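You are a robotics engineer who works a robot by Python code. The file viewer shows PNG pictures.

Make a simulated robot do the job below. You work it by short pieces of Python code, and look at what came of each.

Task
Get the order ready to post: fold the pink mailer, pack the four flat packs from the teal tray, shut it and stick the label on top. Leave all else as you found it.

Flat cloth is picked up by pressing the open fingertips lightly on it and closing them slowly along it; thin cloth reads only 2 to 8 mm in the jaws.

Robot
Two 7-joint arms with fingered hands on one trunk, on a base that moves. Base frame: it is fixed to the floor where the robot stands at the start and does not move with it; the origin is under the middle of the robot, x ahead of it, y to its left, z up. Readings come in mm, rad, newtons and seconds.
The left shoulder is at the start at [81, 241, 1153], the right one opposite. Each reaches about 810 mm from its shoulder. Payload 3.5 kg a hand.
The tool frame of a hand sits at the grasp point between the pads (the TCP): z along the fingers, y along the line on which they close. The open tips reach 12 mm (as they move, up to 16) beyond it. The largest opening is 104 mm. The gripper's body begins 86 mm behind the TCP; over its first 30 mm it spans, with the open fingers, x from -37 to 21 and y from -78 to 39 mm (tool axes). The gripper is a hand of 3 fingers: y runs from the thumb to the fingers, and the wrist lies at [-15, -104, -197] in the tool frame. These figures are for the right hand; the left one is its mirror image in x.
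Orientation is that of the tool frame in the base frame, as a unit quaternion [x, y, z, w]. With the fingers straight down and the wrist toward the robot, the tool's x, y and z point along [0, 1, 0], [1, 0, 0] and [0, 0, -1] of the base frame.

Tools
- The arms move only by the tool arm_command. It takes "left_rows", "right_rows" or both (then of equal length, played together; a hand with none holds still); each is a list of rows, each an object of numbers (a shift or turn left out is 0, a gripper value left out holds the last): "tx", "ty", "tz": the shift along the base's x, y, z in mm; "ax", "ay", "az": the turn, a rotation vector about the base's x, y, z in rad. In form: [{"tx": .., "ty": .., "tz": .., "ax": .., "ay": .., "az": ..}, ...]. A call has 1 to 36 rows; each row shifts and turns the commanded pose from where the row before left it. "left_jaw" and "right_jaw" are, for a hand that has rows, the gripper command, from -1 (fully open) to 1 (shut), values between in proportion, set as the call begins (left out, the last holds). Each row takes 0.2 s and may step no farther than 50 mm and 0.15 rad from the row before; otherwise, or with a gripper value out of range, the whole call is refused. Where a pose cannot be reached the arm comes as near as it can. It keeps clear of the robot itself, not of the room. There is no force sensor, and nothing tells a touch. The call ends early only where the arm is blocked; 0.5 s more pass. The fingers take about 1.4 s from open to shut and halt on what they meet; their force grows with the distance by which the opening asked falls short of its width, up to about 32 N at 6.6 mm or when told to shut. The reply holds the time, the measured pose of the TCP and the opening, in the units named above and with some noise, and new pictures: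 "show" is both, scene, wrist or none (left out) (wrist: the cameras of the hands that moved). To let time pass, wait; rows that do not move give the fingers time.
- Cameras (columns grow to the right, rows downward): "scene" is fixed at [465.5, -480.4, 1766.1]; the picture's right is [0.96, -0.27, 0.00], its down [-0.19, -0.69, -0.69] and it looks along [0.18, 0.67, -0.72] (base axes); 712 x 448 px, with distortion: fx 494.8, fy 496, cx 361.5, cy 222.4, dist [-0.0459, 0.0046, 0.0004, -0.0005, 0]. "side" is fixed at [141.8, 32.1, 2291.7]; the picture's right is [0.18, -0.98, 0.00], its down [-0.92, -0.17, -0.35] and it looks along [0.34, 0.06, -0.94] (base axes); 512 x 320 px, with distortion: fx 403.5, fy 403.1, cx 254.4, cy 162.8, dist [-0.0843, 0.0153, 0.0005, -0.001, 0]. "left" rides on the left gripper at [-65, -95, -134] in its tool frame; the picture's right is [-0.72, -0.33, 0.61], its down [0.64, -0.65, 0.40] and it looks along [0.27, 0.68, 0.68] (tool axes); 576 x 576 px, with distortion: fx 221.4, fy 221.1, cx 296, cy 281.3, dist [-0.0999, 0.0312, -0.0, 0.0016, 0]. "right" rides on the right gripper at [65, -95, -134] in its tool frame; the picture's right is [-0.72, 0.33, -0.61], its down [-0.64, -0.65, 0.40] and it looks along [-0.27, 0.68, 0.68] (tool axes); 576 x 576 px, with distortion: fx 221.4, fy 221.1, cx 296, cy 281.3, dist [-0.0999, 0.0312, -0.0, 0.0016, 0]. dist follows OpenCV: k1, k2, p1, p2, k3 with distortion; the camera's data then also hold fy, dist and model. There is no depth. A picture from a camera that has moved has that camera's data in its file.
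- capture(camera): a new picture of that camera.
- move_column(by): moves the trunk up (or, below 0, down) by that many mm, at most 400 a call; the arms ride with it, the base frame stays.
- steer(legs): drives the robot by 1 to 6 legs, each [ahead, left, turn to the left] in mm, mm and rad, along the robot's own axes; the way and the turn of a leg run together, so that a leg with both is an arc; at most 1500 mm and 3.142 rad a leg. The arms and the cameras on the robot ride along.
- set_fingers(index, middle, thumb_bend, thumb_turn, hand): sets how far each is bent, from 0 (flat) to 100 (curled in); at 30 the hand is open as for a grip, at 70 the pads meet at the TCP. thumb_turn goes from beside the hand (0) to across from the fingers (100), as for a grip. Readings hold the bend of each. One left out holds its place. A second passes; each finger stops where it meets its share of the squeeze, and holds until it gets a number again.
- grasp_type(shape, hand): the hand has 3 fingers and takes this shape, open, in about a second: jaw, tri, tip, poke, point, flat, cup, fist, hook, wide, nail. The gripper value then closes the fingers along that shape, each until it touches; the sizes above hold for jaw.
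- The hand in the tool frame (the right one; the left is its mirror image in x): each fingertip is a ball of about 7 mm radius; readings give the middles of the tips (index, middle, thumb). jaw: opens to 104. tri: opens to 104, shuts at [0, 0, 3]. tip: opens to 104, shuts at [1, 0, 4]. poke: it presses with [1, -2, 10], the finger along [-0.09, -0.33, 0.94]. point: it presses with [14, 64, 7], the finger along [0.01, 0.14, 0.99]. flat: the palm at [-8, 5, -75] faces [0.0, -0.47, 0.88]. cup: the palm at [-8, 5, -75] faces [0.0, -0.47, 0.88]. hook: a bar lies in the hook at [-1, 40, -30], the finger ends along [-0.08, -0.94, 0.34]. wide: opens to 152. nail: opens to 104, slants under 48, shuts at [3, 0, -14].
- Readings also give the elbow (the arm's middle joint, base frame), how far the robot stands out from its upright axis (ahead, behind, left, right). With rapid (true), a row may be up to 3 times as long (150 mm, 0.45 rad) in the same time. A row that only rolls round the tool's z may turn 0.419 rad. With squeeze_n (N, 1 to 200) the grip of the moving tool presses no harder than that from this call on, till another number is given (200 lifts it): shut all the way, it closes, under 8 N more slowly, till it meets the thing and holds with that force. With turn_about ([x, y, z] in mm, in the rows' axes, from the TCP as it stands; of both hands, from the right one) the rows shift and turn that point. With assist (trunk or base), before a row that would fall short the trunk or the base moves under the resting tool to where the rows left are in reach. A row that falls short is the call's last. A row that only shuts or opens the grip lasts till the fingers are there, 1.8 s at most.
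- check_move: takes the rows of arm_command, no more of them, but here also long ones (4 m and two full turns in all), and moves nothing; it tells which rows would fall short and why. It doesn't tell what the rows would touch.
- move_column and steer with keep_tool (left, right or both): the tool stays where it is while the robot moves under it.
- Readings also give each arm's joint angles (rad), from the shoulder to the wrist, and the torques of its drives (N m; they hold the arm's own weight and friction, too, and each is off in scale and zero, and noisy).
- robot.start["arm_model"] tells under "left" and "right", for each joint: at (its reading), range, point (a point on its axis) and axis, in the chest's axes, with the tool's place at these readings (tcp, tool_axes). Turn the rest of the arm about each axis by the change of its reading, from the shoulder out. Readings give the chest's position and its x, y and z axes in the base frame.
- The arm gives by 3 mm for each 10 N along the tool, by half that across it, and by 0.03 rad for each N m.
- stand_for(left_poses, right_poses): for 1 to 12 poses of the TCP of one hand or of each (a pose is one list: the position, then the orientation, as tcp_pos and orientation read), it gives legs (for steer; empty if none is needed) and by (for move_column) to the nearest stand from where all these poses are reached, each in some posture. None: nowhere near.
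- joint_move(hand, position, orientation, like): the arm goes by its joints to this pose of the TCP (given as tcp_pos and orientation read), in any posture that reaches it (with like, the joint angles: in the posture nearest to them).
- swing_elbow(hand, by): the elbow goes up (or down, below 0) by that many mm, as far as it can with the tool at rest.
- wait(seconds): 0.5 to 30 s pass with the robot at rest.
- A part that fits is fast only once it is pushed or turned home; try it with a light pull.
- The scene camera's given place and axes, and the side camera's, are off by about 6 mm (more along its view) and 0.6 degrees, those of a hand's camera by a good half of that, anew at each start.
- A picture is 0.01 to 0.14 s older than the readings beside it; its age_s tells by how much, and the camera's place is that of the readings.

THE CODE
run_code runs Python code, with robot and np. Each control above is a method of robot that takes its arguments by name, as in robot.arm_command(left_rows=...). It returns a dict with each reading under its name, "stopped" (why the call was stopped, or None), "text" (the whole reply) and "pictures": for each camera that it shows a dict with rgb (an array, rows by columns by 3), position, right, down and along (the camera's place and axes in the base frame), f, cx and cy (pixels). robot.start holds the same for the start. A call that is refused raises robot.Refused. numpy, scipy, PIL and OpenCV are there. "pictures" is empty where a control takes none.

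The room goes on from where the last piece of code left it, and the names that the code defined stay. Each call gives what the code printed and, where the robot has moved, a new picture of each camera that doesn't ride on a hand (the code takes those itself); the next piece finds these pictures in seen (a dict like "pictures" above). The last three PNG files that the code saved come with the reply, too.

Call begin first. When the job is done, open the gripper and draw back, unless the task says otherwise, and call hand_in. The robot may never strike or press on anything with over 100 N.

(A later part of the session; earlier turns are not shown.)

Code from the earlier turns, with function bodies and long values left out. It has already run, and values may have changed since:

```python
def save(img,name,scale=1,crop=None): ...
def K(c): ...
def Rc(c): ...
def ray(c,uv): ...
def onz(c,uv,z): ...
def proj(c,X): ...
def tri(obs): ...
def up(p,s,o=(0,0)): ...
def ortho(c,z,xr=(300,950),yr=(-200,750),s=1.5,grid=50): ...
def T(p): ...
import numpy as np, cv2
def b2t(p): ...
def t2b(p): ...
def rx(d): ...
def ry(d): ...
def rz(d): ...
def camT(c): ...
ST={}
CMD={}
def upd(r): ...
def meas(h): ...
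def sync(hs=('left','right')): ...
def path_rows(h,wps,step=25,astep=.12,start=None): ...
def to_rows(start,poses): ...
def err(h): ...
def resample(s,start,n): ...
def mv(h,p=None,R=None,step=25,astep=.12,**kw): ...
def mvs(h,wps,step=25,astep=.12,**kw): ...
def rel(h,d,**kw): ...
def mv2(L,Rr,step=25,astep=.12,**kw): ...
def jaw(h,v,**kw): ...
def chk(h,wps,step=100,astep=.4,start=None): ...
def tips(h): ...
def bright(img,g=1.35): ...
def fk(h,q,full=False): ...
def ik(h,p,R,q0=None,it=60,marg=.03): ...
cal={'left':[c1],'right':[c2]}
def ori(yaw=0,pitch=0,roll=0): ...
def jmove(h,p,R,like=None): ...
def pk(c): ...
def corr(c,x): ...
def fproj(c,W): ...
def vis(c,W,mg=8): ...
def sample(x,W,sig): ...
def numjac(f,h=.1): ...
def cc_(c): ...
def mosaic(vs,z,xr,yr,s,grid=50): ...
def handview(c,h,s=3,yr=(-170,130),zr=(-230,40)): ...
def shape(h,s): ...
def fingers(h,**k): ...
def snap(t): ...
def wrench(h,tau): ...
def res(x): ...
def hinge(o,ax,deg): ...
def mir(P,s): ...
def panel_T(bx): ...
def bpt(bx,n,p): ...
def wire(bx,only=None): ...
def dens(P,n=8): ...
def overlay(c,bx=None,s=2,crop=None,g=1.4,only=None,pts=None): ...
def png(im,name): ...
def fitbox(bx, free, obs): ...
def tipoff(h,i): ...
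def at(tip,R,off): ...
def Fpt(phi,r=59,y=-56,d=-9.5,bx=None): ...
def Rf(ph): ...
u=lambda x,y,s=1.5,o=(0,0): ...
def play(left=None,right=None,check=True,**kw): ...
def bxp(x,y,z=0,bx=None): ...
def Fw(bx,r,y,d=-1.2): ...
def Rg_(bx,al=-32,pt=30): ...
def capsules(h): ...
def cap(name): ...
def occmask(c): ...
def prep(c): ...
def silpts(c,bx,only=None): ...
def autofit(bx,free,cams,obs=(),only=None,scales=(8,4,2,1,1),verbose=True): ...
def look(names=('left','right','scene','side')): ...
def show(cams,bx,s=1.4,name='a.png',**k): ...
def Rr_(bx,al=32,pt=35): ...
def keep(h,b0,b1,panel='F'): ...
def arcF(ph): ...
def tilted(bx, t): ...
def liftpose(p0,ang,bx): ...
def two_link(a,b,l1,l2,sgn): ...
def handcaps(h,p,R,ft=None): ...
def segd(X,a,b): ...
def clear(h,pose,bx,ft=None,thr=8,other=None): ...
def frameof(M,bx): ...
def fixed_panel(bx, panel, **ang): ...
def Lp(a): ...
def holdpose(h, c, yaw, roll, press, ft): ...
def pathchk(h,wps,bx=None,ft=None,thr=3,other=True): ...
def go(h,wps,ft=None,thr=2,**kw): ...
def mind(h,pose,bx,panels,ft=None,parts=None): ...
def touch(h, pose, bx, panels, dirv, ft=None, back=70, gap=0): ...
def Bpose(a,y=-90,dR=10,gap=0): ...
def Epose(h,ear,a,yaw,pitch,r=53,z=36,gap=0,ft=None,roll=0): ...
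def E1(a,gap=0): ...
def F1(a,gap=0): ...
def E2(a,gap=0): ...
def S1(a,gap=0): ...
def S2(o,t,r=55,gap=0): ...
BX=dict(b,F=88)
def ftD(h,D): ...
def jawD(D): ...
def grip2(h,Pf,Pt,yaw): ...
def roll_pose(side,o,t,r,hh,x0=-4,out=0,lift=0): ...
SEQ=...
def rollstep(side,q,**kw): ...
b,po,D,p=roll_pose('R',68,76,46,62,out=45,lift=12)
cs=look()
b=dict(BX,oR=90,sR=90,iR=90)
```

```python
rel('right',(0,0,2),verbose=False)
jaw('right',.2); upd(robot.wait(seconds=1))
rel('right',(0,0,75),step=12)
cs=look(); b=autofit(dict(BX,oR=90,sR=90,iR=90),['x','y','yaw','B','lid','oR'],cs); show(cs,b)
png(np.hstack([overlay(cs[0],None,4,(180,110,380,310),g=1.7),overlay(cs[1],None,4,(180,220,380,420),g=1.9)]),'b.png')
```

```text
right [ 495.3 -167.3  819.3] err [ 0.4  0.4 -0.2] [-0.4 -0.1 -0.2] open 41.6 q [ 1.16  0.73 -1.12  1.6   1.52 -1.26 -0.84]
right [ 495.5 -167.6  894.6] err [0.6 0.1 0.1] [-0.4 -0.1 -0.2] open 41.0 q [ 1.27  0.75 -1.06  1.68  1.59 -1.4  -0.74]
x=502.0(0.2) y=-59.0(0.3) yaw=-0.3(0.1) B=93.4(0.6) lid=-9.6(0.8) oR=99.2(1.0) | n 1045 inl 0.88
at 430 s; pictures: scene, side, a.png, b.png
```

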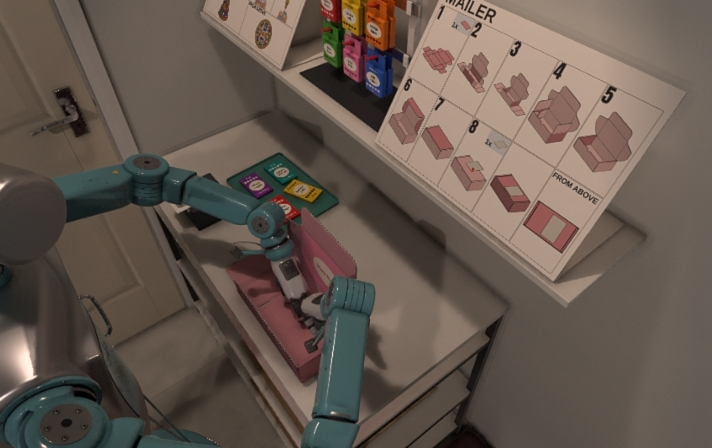

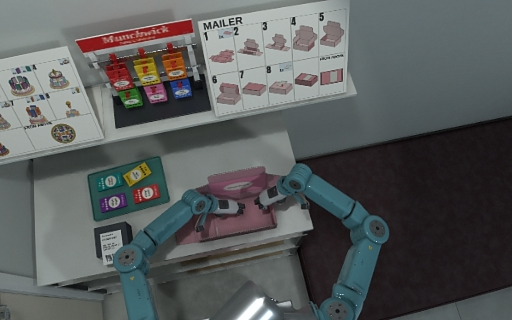

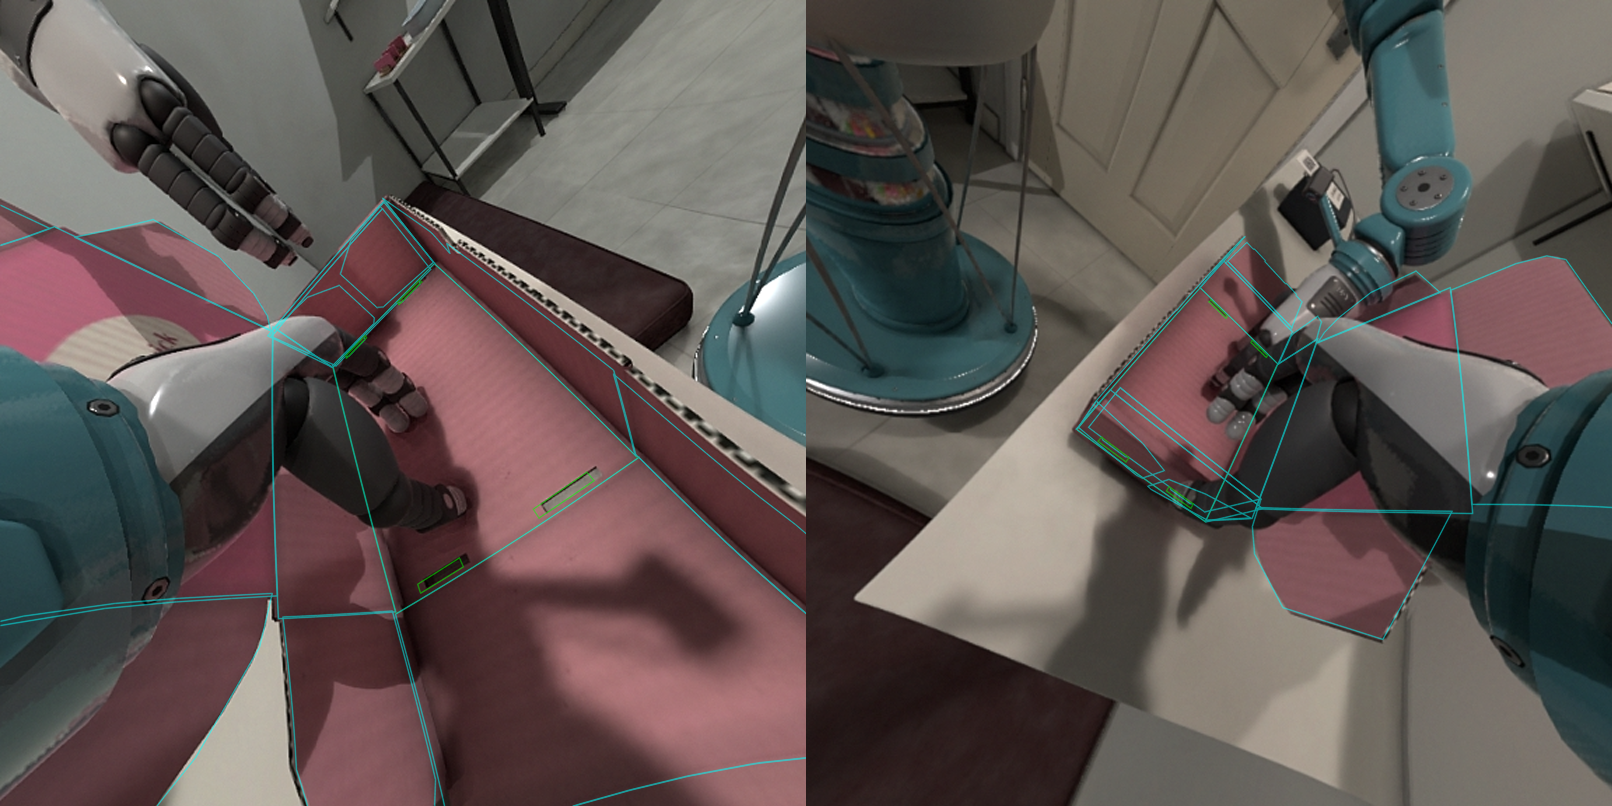

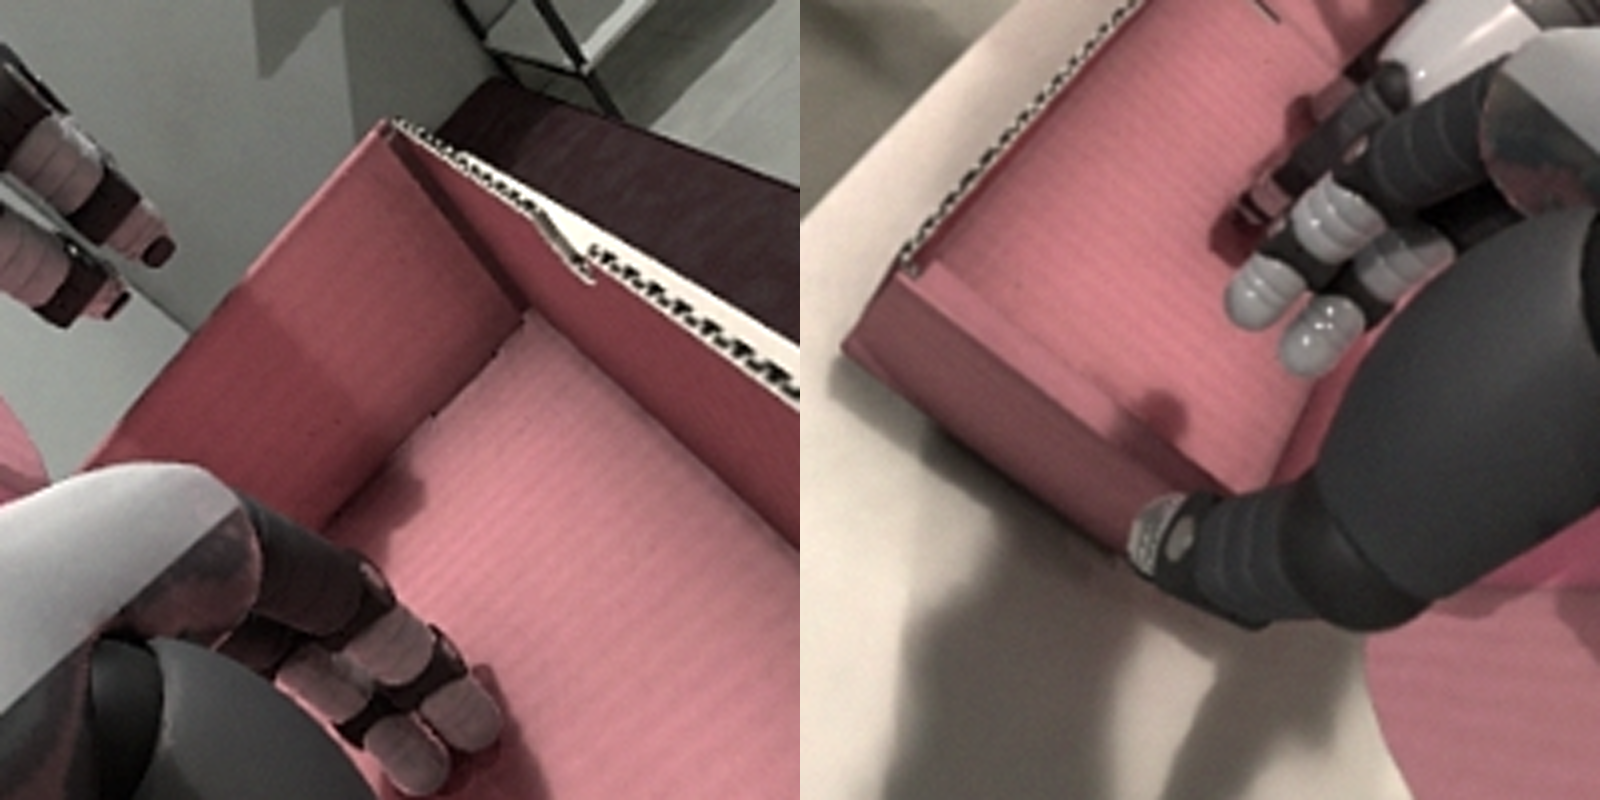

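```python
BX=dict(BX,x=500.5,y=-59.5,yaw=-.3,B=90,lid=-5.5,F=89,oR=90,sR=90,iR=90,eFR=90,eBR=90)
V1=cc_(cal['left'][1]);V0=cc_(cal['left'][0]);V2=cc_(cal['left'][2]);V3=cc_(cal['left'][5])
png(np.hstack([overlay(V1,None,5,(140,365,290,535),g=1.9),overlay(V0,None,7,(245,280,365,401),g=1.9)[:850] if False else cv2.resize(overlay(V0,None,7,(245,280,365,402),g=1.9),(840,854))[:850]]),'a.png')
png(ortho(V1,845,(350,600),(330,540),3,grid=10),'b.png')
```

```text
at 430 s; pictures: a.png, b.png
```

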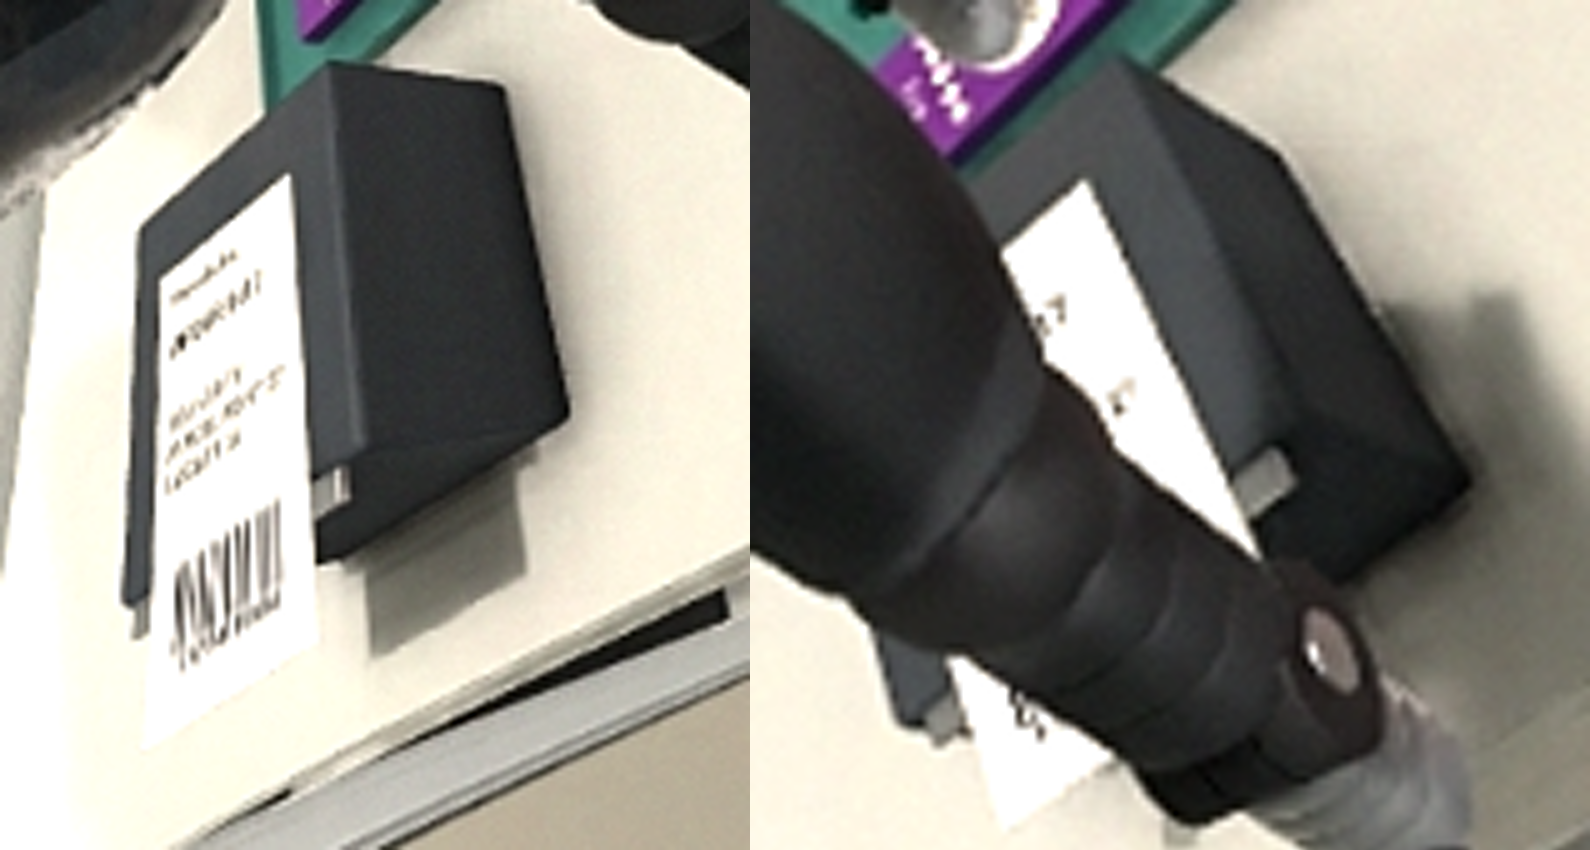

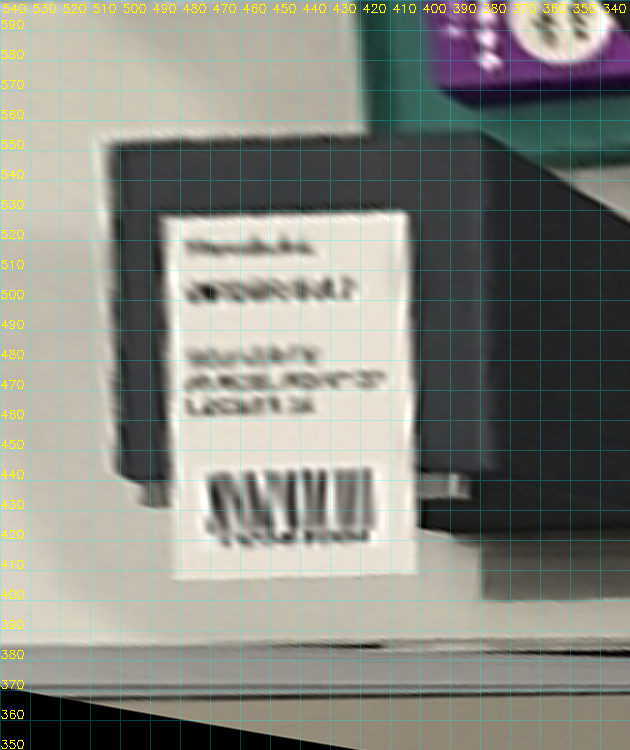

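```python
a=lambda x,y: up((x,y),5,(140,365)); c_=lambda x,y: up((x-750,y),7,(245,280))
for k,(p,q) in {'lab far right':((290,173),(1088,180)),'lab near left':((143,750),(1003,832)),'disp top far right':((330,62),(1124,53)),'disp top near right':((365,440),(1292,428)),'disp bottom near right':((571,415),(1472,480)),'disp bottom far right':((503,87),(1278,152))}.items():
    print(k,*tri([(V1,a(*p)),(V0,c_(*q))]))
def cloud(x0,x1,y0,y1,z): 
    g=np.stack(np.meshgrid(np.linspace(x0,x1,int((x1-x0)/6)+2),np.linspace(y0,y1,int((y1-y0)/6)+2)),-1).reshape(-1,2); return np.c_[g,np.full(len(g),z)]
OBS={'DISP':np.concatenate([cloud(400,555,368,505,z) for z in(800,820,840,852)]),'TRAY':cloud(580,825,203,510,805)}
_clear=clear
def clear(h,pose,bx,ft=None,thr=8,other=None,arm=False):
    t=_clear(h,pose,bx,ft,thr,other); Cs=handcaps(h,*pose,ft)
    for n,X in OBS.items():
        d,nm=min((segd(X,a,b).min()-r,nm) for nm,a,b,r in Cs)
        if d<thr+10: t='%s/%s:%.0f '%(nm,n,d)+t
    return t
```

```text
lab far right [520.  385.4 856.6] [array([0.2, 0.3]), array([-0.3, -0.2])]
lab near left [404.3 458.7 856.9] [array([0.2, 0.4]), array([-0.3, -0.3])]
disp top far right [546.  364.9 853.9] [array([0.4, 0.4]), array([-0.4, -0.4])]
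disp top near right [443.  369.3 849. ] [array([0.2, 0.3]), array([-0.2, -0.2])]
disp bottom near right [440.6 362.4 783.5] [array([0. , 0.1]), array([-0., -0.])]
disp bottom far right [546.  365.4 784.1] [array([0.1, 0.1]), array([-0.1, -0.1])]
at 430 s; pictures: none, as the robot has not moved
```

```python
OBS['DISP']=np.concatenate([cloud(402,548,361,485,z) for z in(800,820,840,858)])
rel('left',(0,0,15),step=6)
go('left',[(CMD['left'][0]+(-15,0,85),ori(-80,5)),((470,120,905),ori(-65,10))])
shape('left','point'); offL=tipoff('left',0); print(offL)
go('right',[(bxp(-4,-108.5,55),ori(BX['yaw']+90))],step=12)
jaw('right',1,squeeze_n=25)
tgt=dict(BX,x=492,y=-62,yaw=14)
mvs('right',[keep('right',BX,tgt,'base')],step=5,astep=.03)
cs=look(); b=autofit(tgt,['x','y','yaw','lid'],cs); show(cs,b)
```

```text
left [512.2 -11.1 802.1] err [0.1 0.5 0.4] [-0.1  0.2 -0.3] open 50.6 q [ 1.4   0.33 -1.55  1.31  1.75 -0.88 -0.8 ]
left [469.4 121.1 906.5] err [-0.6  1.1  1.5] [ 0.2 -0.  -0. ] open 51.8 q [ 1.52  0.99 -1.54  2.05  1.48 -0.68 -0.12]
[-14.   66.1  -1.8]
right [ 495.3 -167.9  838.4] err [-0.6  0.1 -0.3] [-0.6 -0.1 -0.3] open 41.0 q [ 1.13  0.78 -1.05  1.62  1.64 -1.23 -0.92]
right [ 495.3 -167.9  838.4] err [-0.6  0.1 -0.3] [-0.6 -0.1 -0.3] open 5.3 q [ 1.13  0.78 -1.05  1.62  1.64 -1.23 -0.92]
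right [ 513.3 -168.2  838.9] err [-1.1  0.   0.2] [-0.1 -0.1  0.1] open 3.8 q [ 1.2   0.65 -1.05  1.37  1.72 -1.42 -1.25]
x=498.4(0.3) y=-60.3(0.3) yaw=11.4(0.1) lid=-6.2(0.2) | n 1524 inl 0.84
at 441 s; pictures: scene, side, a.png
```

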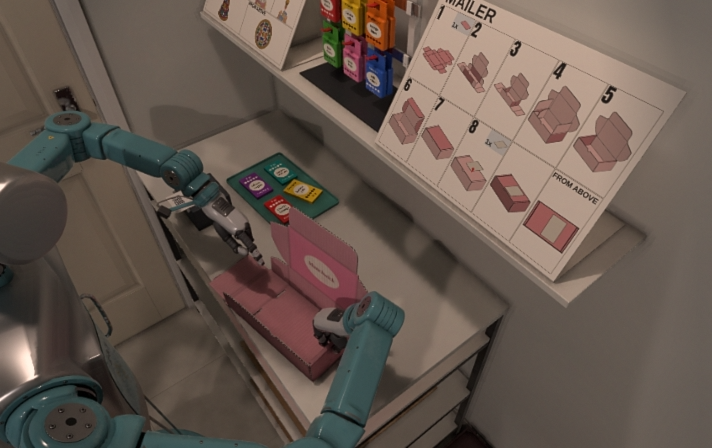

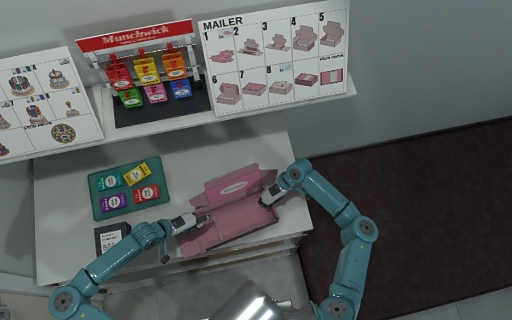

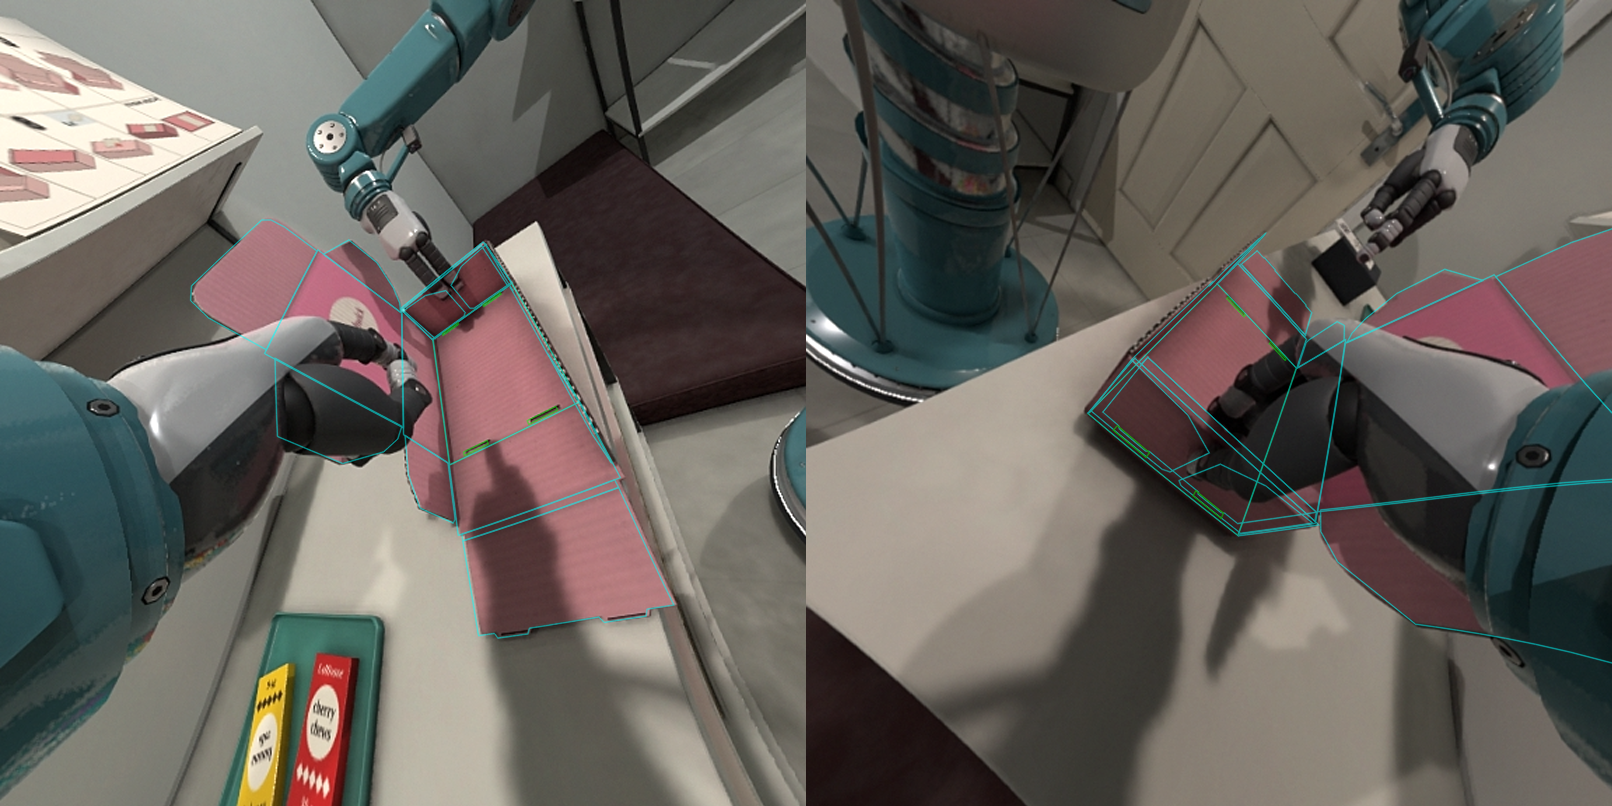

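```python
BX=b
tgt=dict(BX,x=480,y=-62,yaw=16.5)
mvs('right',[keep('right',BX,tgt,'base')],step=5,astep=.03)
jaw('right',0,squeeze_n=200)
rel('right',(0,0,50),step=15)
cs=look(); BX=autofit(tgt,['x','y','yaw','lid'],cs)
FT_HR=np.array(ST['right_fingertips']); print(FT_HR)
HR=holdpose('right',bxp(0,-35),BX['yaw']+80,0,7,FT_HR)
go('right',[(HR[0]+(0,0,100),HR[1]),(HR[0]+(0,0,18),HR[1])],step=15); mvs('right',[HR],step=4)
cs=look(); BX=autofit(BX,['x','y','yaw','lid'],cs); show(cs,BX); print(bpt(BX,'iL',[(-63.5,260),(0,260)]))
```

```text
right [ 504.8 -168.   839. ] err [-0.7  0.1  0.3] [-0.  -0.2 -0.1] open 3.4 q [ 1.2   0.65 -1.06  1.38  1.74 -1.46 -1.31]
right [ 505.1 -167.9  839.3] err [-0.4  0.2  0.6] [-0.  -0.2  0. ] open 50.7 q [ 1.2   0.64 -1.06  1.38  1.74 -1.46 -1.31]
right [ 504.2 -168.3  887.3] err [-1.3 -0.2 -1.4] [-0.  -0.3  0. ] open 50.8 q [ 1.28  0.67 -1.04  1.44  1.79 -1.51 -1.23]
x=472.6(0.2) y=-64.4(0.3) yaw=21.2(0.1) lid=-7.6(0.2) | n 1733 inl 0.85
[[  6.6  32.8   4.4]
 [-11.3  32.9   4.3]
 [  0.3 -33.6   3.3]]
right [487.9 -95.9 805.2] err [-0.7  0.2 -0.7] [-0.2 -0.  -0.2] open 50.8 q [ 1.13  0.56 -1.13  1.48  1.62 -1.24 -1.06]
right [489.3 -93.6 794.5] err [0.7 2.4 6.6] [-0.5 -0.2 -0.2] open 52.1 q [ 1.12  0.55 -1.13  1.45  1.61 -1.23 -1.07]
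x=474.2(0.3) y=-63.3(0.3) yaw=21.3(0.1) lid=-6.8(0.2) | n 1519 inl 0.79
[[320.6 155.9 783.7]
 [379.8 178.9 783.7]]
at 449 s; pictures: scene, side, a.png
```

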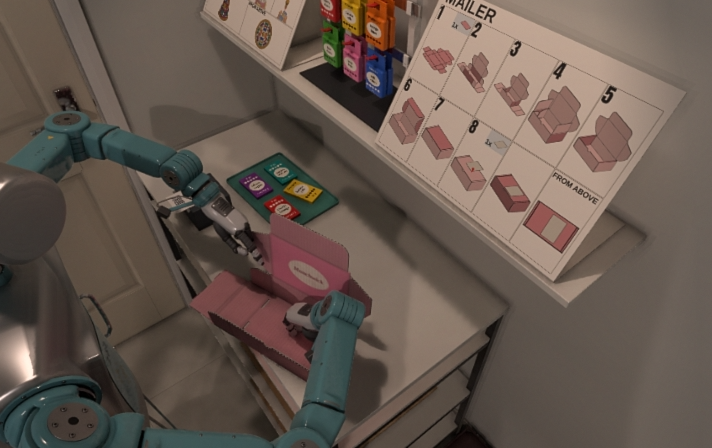

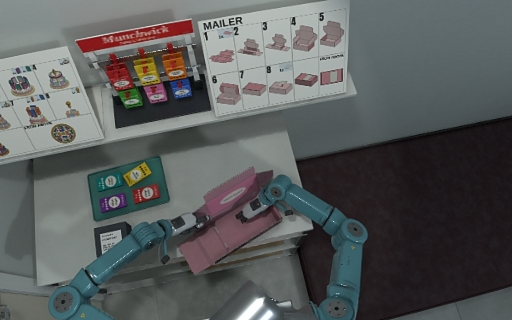

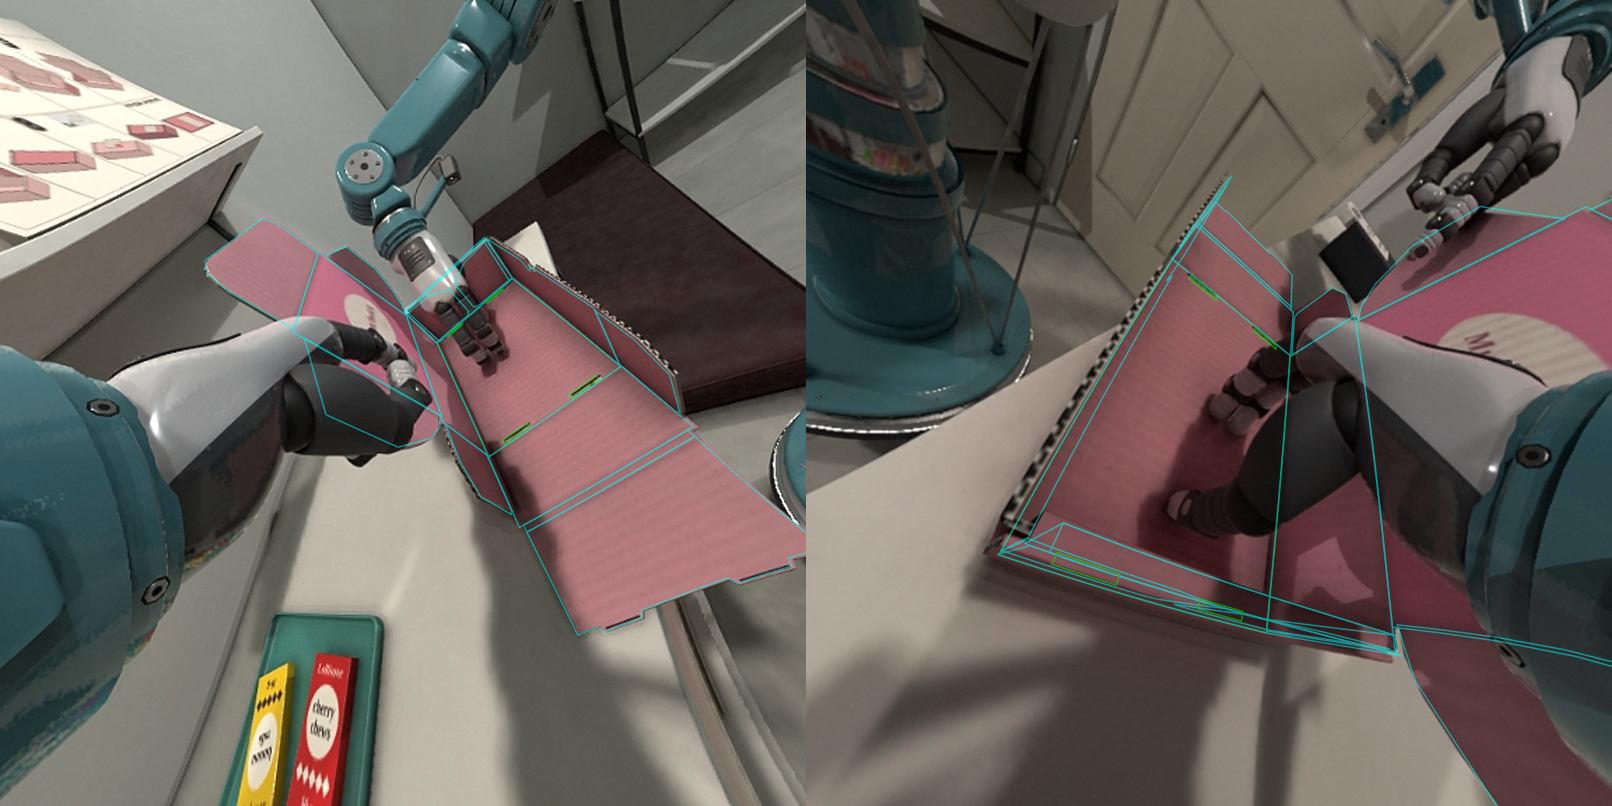

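```python
print(ST['left_fingertips']); BX['F']=88
def E3(a,gap=0): return Epose('left','eFL',a,np.interp(a,[0,60,100],[-62,-85,-92]),15,gap=gap)
def E4(a,gap=0): return Epose('left','eBL',a,np.interp(a,[0,60,100],[-85,-85,-68]),12,gap=gap)
for E in (E3,E4):
    for a in (0,20,45,70,90,113):
        b,pr,s=E(a); print(a,pr[0],round(s),clear('left',pr,b,other=CMD['right'],thr=12))
p1=E4(0,6)[1]; w=[(CMD['left'][0]+(-10,70,0),None),(p1[0]+(0,45,50),p1[1]),(p1[0]+(0,25,15),p1[1]),p1]
r=chk('left',w+[E4(a)[1] for a in (20,45,90,113)]+[E3(a)[1] for a in (0,45,90,113)]); print(pathchk('left',w))
```

```text
[[-13.8, 62.7, -0.2], [9.6, -7.0, -57.2], [-17.8, 30.9, -26.8]]
0 [303.4 108.8 802.9] -1 idx2/eFL:0 idxT/eFL:1
20 [328.4 120.2 803.6] 0 idx2/eFL:0 idxT/eFL:0
45 [361.1 123.8 804.3] 0 idxT/eFL:0 idx2/eFL:1
70 [389.8 115.5 804.9] 0 idxT/eFL:0 idx2/eFL:2
90 [405.7 102.1 805.1] 0 idxT/eFL:0 idx2/eFL:2
113 [414.7  82.1 805.1] 0 idxT/eFL:0 idx2/eFL:2
0 [474.  177.9 806.5] -1 idx2/eBL:0 idxT/eBL:1
20 [456.1 170.8 806.5] 0 idxT/eBL:0 idx2/eBL:0
45 [439.5 154.5 806.5] 0 idxT/eBL:0 idx2/eBL:1
70 [426.7 131.5 806.5] 0 idxT/eBL:0 idx2/eBL:1
90 [418.6 109.3 806.5] 0 idxT/eBL:0 idx2/eBL:1
113 [423.   87.4 806.5] 0 idxT/eBL:0 idx2/eBL:1
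left left hand would fall short: row 10 (row 10: joint 4 at its end (1 is at the shoulder); short by 29.0 mm and 0.035 rad; another posture of the arm reaches the last pose; with assist the robot looks for a place from which the rows are in reach)
left fingertips at the last pose, as now bent (base frame): [[383.0, 178.0, 822.0], [347.0, 255.0, 859.0], [355.0, 204.0, 839.0]]
['  1/19 [468. 132. 905.]: mid1/dL:-6 mid2/dL:-4']
at 449 s; pictures: scene, side
```

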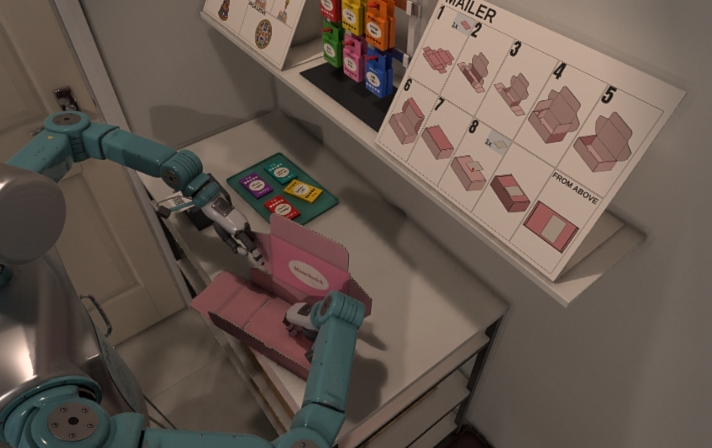

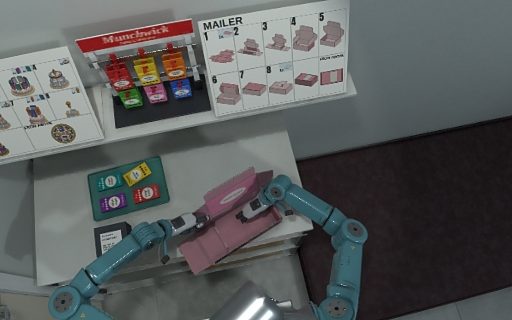

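```python
mvs('left',[(CMD['left'][0]+(-22,25,0),None),(CMD['left'][0]+(-15,80,0),None)],step=12)
cs=look(); BX=autofit(BX,['x','y','yaw','lid','dL'],cs)
p1=E4(0,6)[1]; w=[(p1[0]+(0,45,50),p1[1]),(p1[0]+(0,25,15),p1[1]),p1]
go('left',w,step=15)
mvs('left',[E4(a)[1] for a in range(0,51,10)],step=7)
cs=look(); b=autofit(dict(BX,eBL=48),['x','y','yaw','lid'],cs)
if abs(b['yaw']-BX['yaw'])<2:
    BX.update(x=b['x'],y=b['y'],yaw=b['yaw'])
    mvs('left',[E4(a)[1] for a in list(range(60,111,10))+[114]],step=7)
    upd(robot.wait(seconds=2))
    mvs('left',[E4(a)[1] for a in (100,85,70)],step=8)
    rel('left',(-20,45,15))
    cs=look(); BX=autofit(dict(BX,eBL=86),['x','y','yaw','lid'],cs)
show(cs,BX)
```

```text
left [455.6 200.8 905.2] err [0.6 0.8 0.2] [ 0.2 -0.  -0. ] open 96.2 q [ 1.46  1.22 -1.48  2.05  1.75 -0.7  -0.49]
x=474.4(0.3) y=-63.8(0.3) yaw=21.5(0.1) lid=-6.8(0.2) dL=-3.4(1.0) | n 1697 inl 0.75
left [479.4 180.5 807.3] err [0.8 1.1 0.6] [ 0.   0.1 -0.2] open 96.2 q [ 1.29  1.06 -1.58  1.84  1.72 -0.46 -0.62]
left [437.9 150.8 807. ] err [1.6 1.  0.3] [ 0.   0.1 -0.1] open 0.0 q [ 1.29  1.08 -1.65  2.03  1.33 -0.41 -0.21]
x=475.1(0.2) y=-63.4(0.3) yaw=21.2(0.1) lid=-6.6(0.1) | n 1448 inl 0.76
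left [425.3  86.5 806. ] err [ 1.1  0.  -0.5] [-0.   0.1 -0.2] open 96.0 q [ 0.98  0.9  -1.38  2.2   0.46 -0.77  0.68]
left [430.4 131.2 805.6] err [ 2.1 -0.4 -1. ] [-0.  -0.2  0.2] open 96.0 q [ 1.2   1.05 -1.57  2.1   0.96 -0.46  0.16]
left [409.5 176.9 821.1] err [ 1.1  0.3 -0.5] [-0.  -0.2  0.2] open 96.0 q [ 1.26  1.24 -1.63  2.18  1.16 -0.39 -0.04]
x=474.5(0.3) y=-64.2(0.3) yaw=21.2(0.1) lid=-6.5(0.1) | n 1519 inl 0.76
at 465 s; pictures: scene, side, a.png
```

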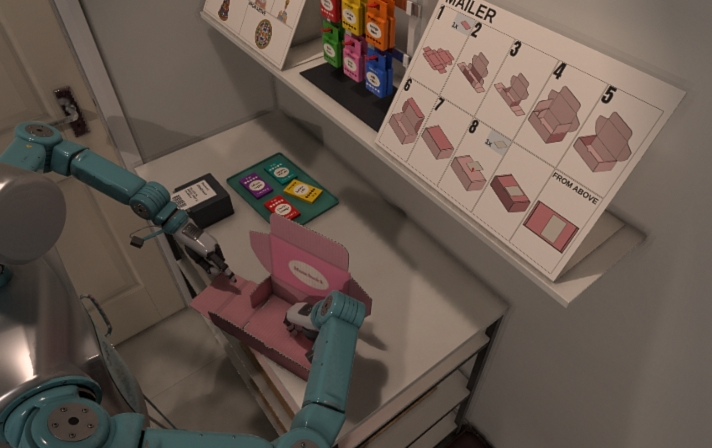

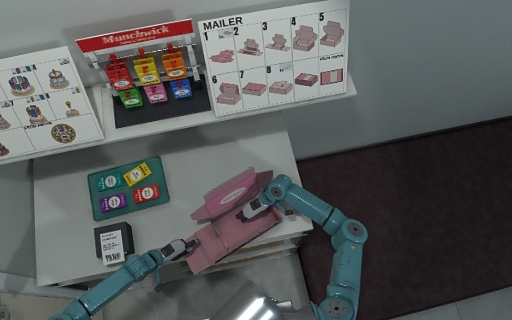

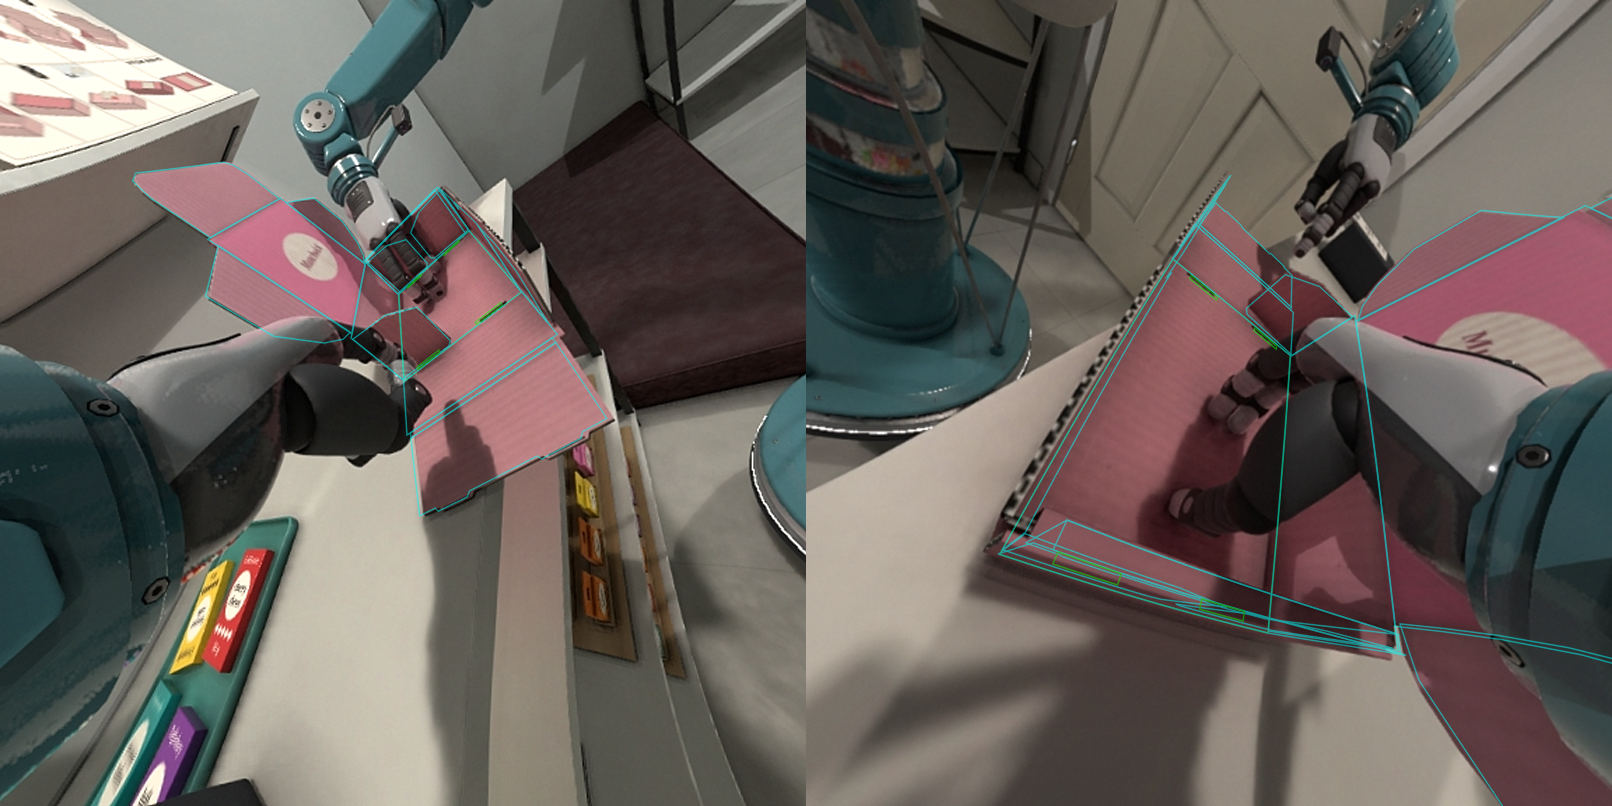

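```python
BX['F']=86
def E3(a,gap=0): return Epose('left','eFL',a,np.interp(a,[0,60,100],[-88,-92,-94]),np.interp(a,[0,60],[10,15]),gap=gap)
for a in (0,20,45,113):
    b,pr,s=E3(a); print(a,pr[0],round(s),clear('left',pr,b,other=CMD['right'],thr=12))
p1=E3(0,6)[1]; v=rz(BX['yaw'])@np.array([0,1.,0]); w=[(p1[0]+v*40+(0,0,5),p1[1]),p1]
go('left',w,step=15)
mvs('left',[E3(a)[1] for a in list(range(0,111,10))+[114]],step=7)
upd(robot.wait(seconds=2))
mvs('left',[E3(a)[1] for a in (100,85,70)],step=8)
rel('left',v*50+(0,0,15))
cs=look(); BX=autofit(dict(BX,eFL=86),['x','y','yaw','lid'],cs); show(cs,BX)
```

```text
0 [325.6 118.2 808.1] -4 idx2/eFL:0 idxT/eFL:4
20 [345.8 126.1 807.7] -2 idx2/eFL:0 idxT/eFL:2
45 [372.9 125.4 807.2] 0 idx2/eFL:0 idxT/eFL:0
113 [416.6  80.4 807.3] 0 idxT/eFL:0 idx2/eFL:2
left [321.  117.3 808.8] err [1.1 1.3 1.2] [-0.1  0.1 -0. ] open 96.0 q [ 1.08  1.15 -1.61  2.41  0.67 -0.56  0.31]
left [418.4  80.  805.6] err [ 1.7  0.5 -1.7] [ 0.  -0.2 -0.2] open 96.0 q [ 1.38  0.92 -1.77  2.03  1.3  -0.34 -0.2 ]
left [396.5 115.3 807.4] err [ 1.  -0.6  0.9] [-0.1 -0.3 -0.1] open 96.0 q [ 1.36  1.06 -1.79  2.12  1.29 -0.31 -0.24]
left [378.3 162.1 820.2] err [ 0.9 -0.4 -1.3] [-0.1 -0.3 -0.1] open 96.0 q [ 1.4   1.24 -1.82  2.19  1.64 -0.32 -0.62]
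x=474.7(0.3) y=-64.2(0.3) yaw=21.5(0.1) lid=-6.5(0.2) | n 1458 inl 0.78
at 478 s; pictures: scene, side, a.png
```

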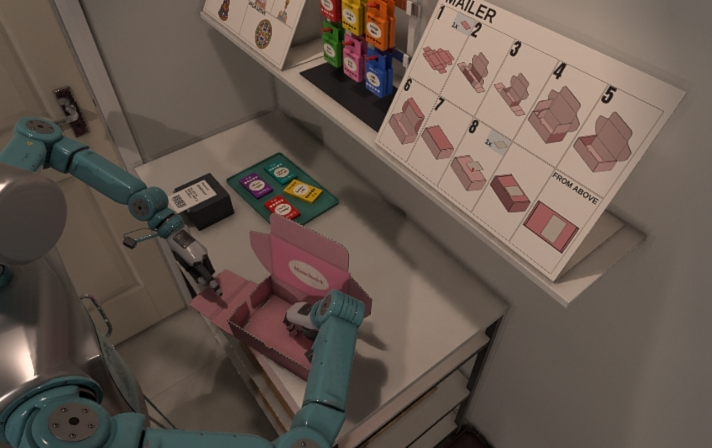

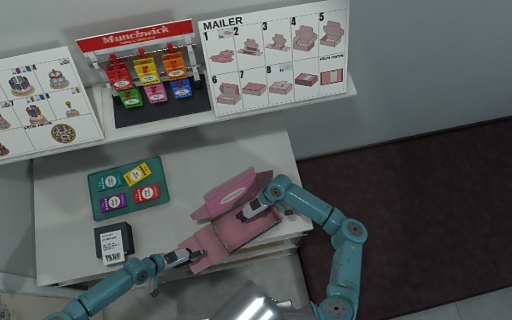

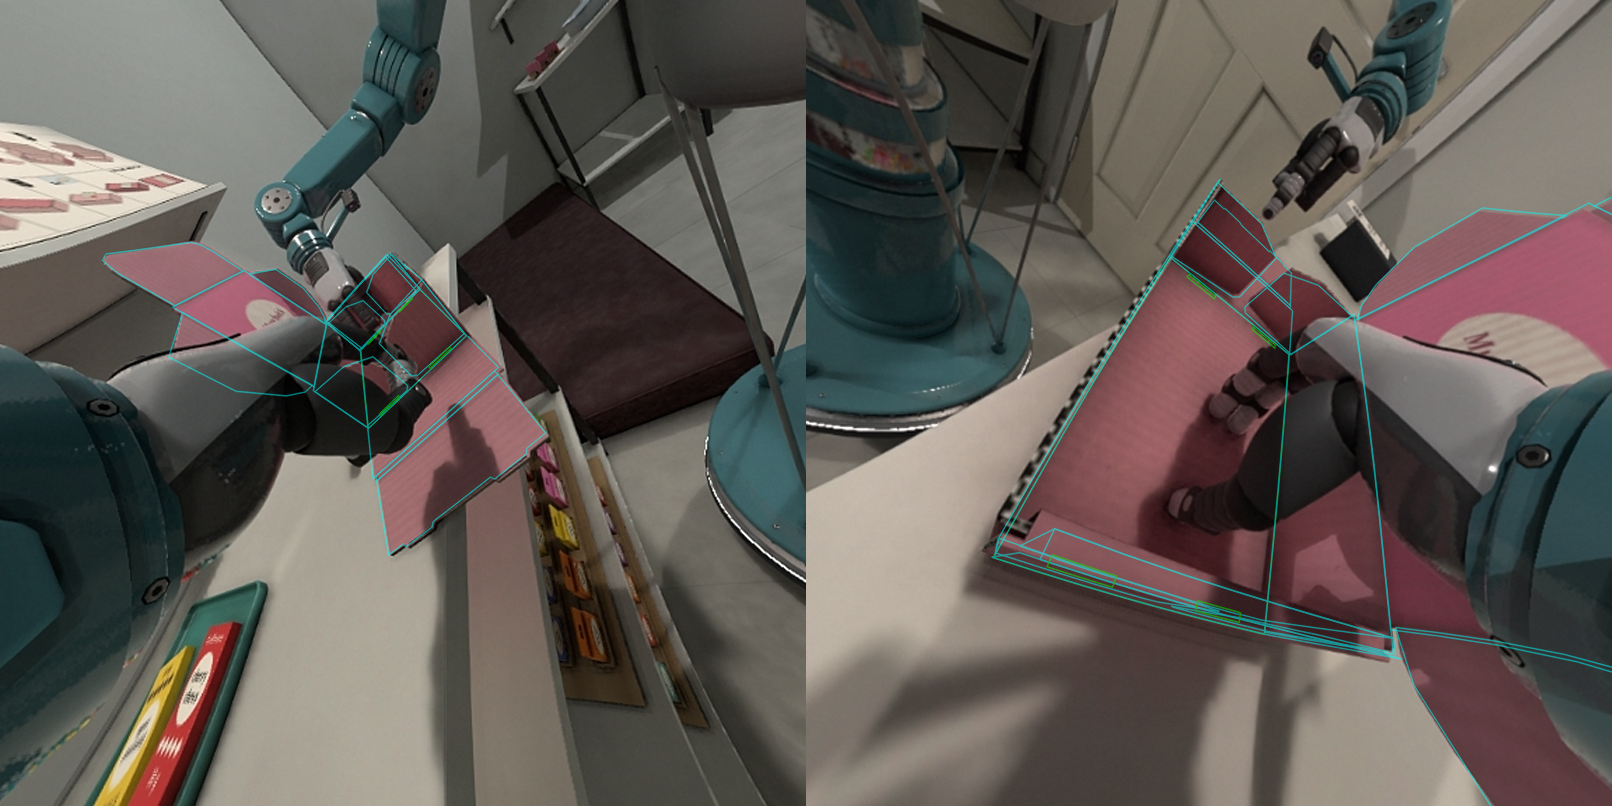

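```python
BX.update(F=87,dL=-2); offL=tipoff('left',0)
def S1L(a,t=None,gap=0):
    t=np.interp(a,[0,15,50],[0,12,19]) if t is None else t
    b=dict(BX,oL=a,sL=t/2,iL=t/2); A=a+t
    po=at(bpt(b,'iL',(np.interp(a,[0,40],[-15,-3]),np.interp(A,[0,30,70],[253,247,245]),-9)),ori(BX['yaw']-np.interp(A,[0,90],[78,87]),np.interp(A,[0,60,110,170],[36,34,15,0])),offL)
    po,s=touch('left',po,b,['iL','sL'],panel_T(b)['iL'][:3,2],gap=gap,back=30)
    return b,po,s
seqL=[(0,0),(3,3),(6,7),(10,10),(15,12),(22,14),(30,16),(40,18),(50,19),(60,20),(70,20),(80,21),(88,24),(90,35)]
seqL2=[(90,t) for t in (45,55,65,75,85,95,105,115)]
for q in seqL[::3]+seqL2[::2]+seqL2[-1:]:
    b,pr,s=S1L(*q); print(q,pr[0],round(s),clear('left',pr,b,other=CMD['right'],thr=10),'| R',mind('right',CMD['right'],b,['iL']).round())
p1=S1L(0,0,5)[1]; print(p1[0]+p1[1]@offL)
w=[(p1[0]+v*40+(0,0,95),p1[1]),(p1[0]+v*25,p1[1]),p1]; print(pathchk('left',w))
r=chk('left',w+[S1L(*q)[1] for q in seqL[::2]+seqL2[::2]])
for o,t,r_,hh,out,lift in SEQ:
    b,po,D,p=roll_pose('L',o,t,r_,hh,out=out,lift=lift); print(o,t,clear('left',po,b,ftD('left',D),other=CMD['right'],thr=6))
```

```text
(0, 0) [351.4 214.4 719.9] -19 idx2/iL:0 idx1/iL:9 | R 166.0
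(10, 10) [356.4 214.6 763.2] -11 idx2/iL:0 | R 162.0
(30, 16) [372.7 195.7 820.5] -4 idx2/iL:0 idxT/iL:4 | R 151.0
(60, 20) [398.4 146.3 877.7] 0 idxT/iL:0 idx2/iL:2 | R 124.0
(88, 24) [422.3  87.6 901.4] 0 idxT/iL:0 idx2/iL:5 | R 91.0
(90, 45) [430.6  66.3 898. ] 0 idxT/iL:0 idx2/iL:8 | R 61.0
(90, 65) [435.6  53.4 889. ] 0 idxT/iL:0 idx2/iL:9 | R 39.0
(90, 85) [438.8  45.4 874.8] 0 idxT/iL:0 | R 23.0
(90, 105) [439.6  43.4 854.7] 0 idxT/iL:0 idx2/iL:10 | R 12.0
(90, 115) [439.   44.8 844.7] 0 idxT/iL:0 th1/iL:6 th1/sL:6 idx2/iL:9 | R 11.0
[368.  165.7 746.7]
[]
left every row is in reach
left fingertips at the last pose, as now bent (base frame): [[428.0, 153.0, 854.0], [394.0, 218.0, 911.0], [402.0, 171.0, 881.0]]
68 76 
78 88 idxT/iL:-1 midT/iL:-1
86 96 midT/iL:-0 idxT/iL:-0
90 104 thT/eFL:-2 midT/iL:-0 idxT/iL:-0 thT/oL:0 thT/eBL:2
90 120 thT/eFL:-2 idxT/iL:-0 midT/iL:-0 thT/oL:0 thT/eBL:2
90 135 thT/eFL:-2 idxT/iL:-0 midT/iL:-0 thT/oL:0 thT/eBL:2
90 150 thT/eFL:-2 idxT/iL:-0 midT/iL:-0 thT/oL:0 thT/eBL:2 th1/eFL:5
90 165 thT/eFL:-3 idxT/iL:-0 midT/iL:-0 thT/oL:0 thT/eBL:2 th1/eFL:4
90 180 thT/eFL:-3 idxT/iL:-0 midT/iL:-0 thT/oL:0 thT/eBL:2 th1/eFL:3 th1/eBL:5 th1/oL:6
at 478 s; pictures: scene, side
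```

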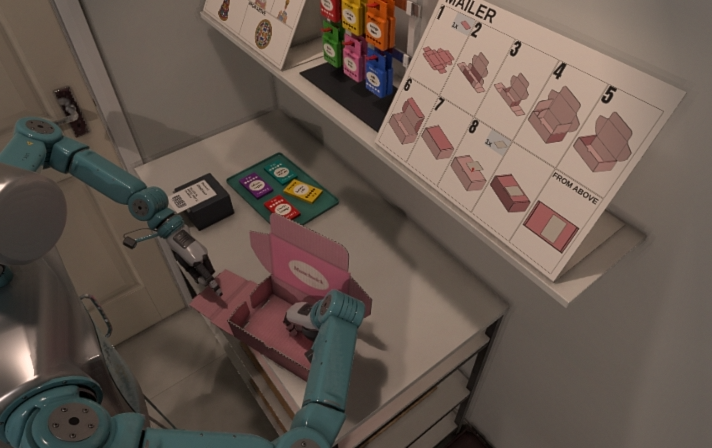

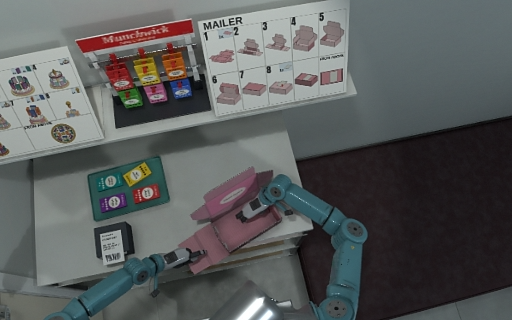

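```python
go('left',w,step=15)
mvs('left',[S1L(*q)[1] for q in seqL[:9]],step=7)
cs=look(); b=autofit(dict(BX,oL=50,sL=10,iL=10),['x','y','yaw','oL','sL'],cs); show(cs,b,name='b.png')
assert abs(b['yaw']-BX['yaw'])<2 and abs(b['oL']-50)<12
mvs('left',[S1L(*q)[1] for q in seqL[9:]],step=6)
cs=look(); b=autofit(dict(BX,oL=90,sL=18,iL=18),['x','y','yaw','sL'],cs); show(cs,b)
```

```text
left [352.6 212.8 709.8] err [ 1.2 -1.6 -0.6] [-0.1 -0.1 -0.2] open 96.0 q [-0.23  0.84 -0.28  1.76  2.36 -0.6  -1.94]
left [391.7 162.1 860.4] err [ 1.2 -1.8 -1.1] [ 0.  -0.1  0.2] open 96.0 q [ 0.41  1.29 -0.77  2.22  1.96 -0.29 -1.01]
x=475.8(0.2) y=-64.2(0.3) yaw=21.4(0.1) oL=46.8(0.9) sL=16.0(1.9) | n 1542 inl 0.78
left [427.3  74.2 900.8] err [ 0.2 -1.1 -0.6] [ 0.  -0.3 -0. ] open 0.1 q [ 1.    0.83 -0.99  2.21  1.15 -0.99  0.03]
x=474.6(0.2) y=-60.1(0.3) yaw=20.7(0.1) sL=27.9(0.5) | n 1442 inl 0.77
at 493 s; pictures: scene, side, b.png, a.png
```

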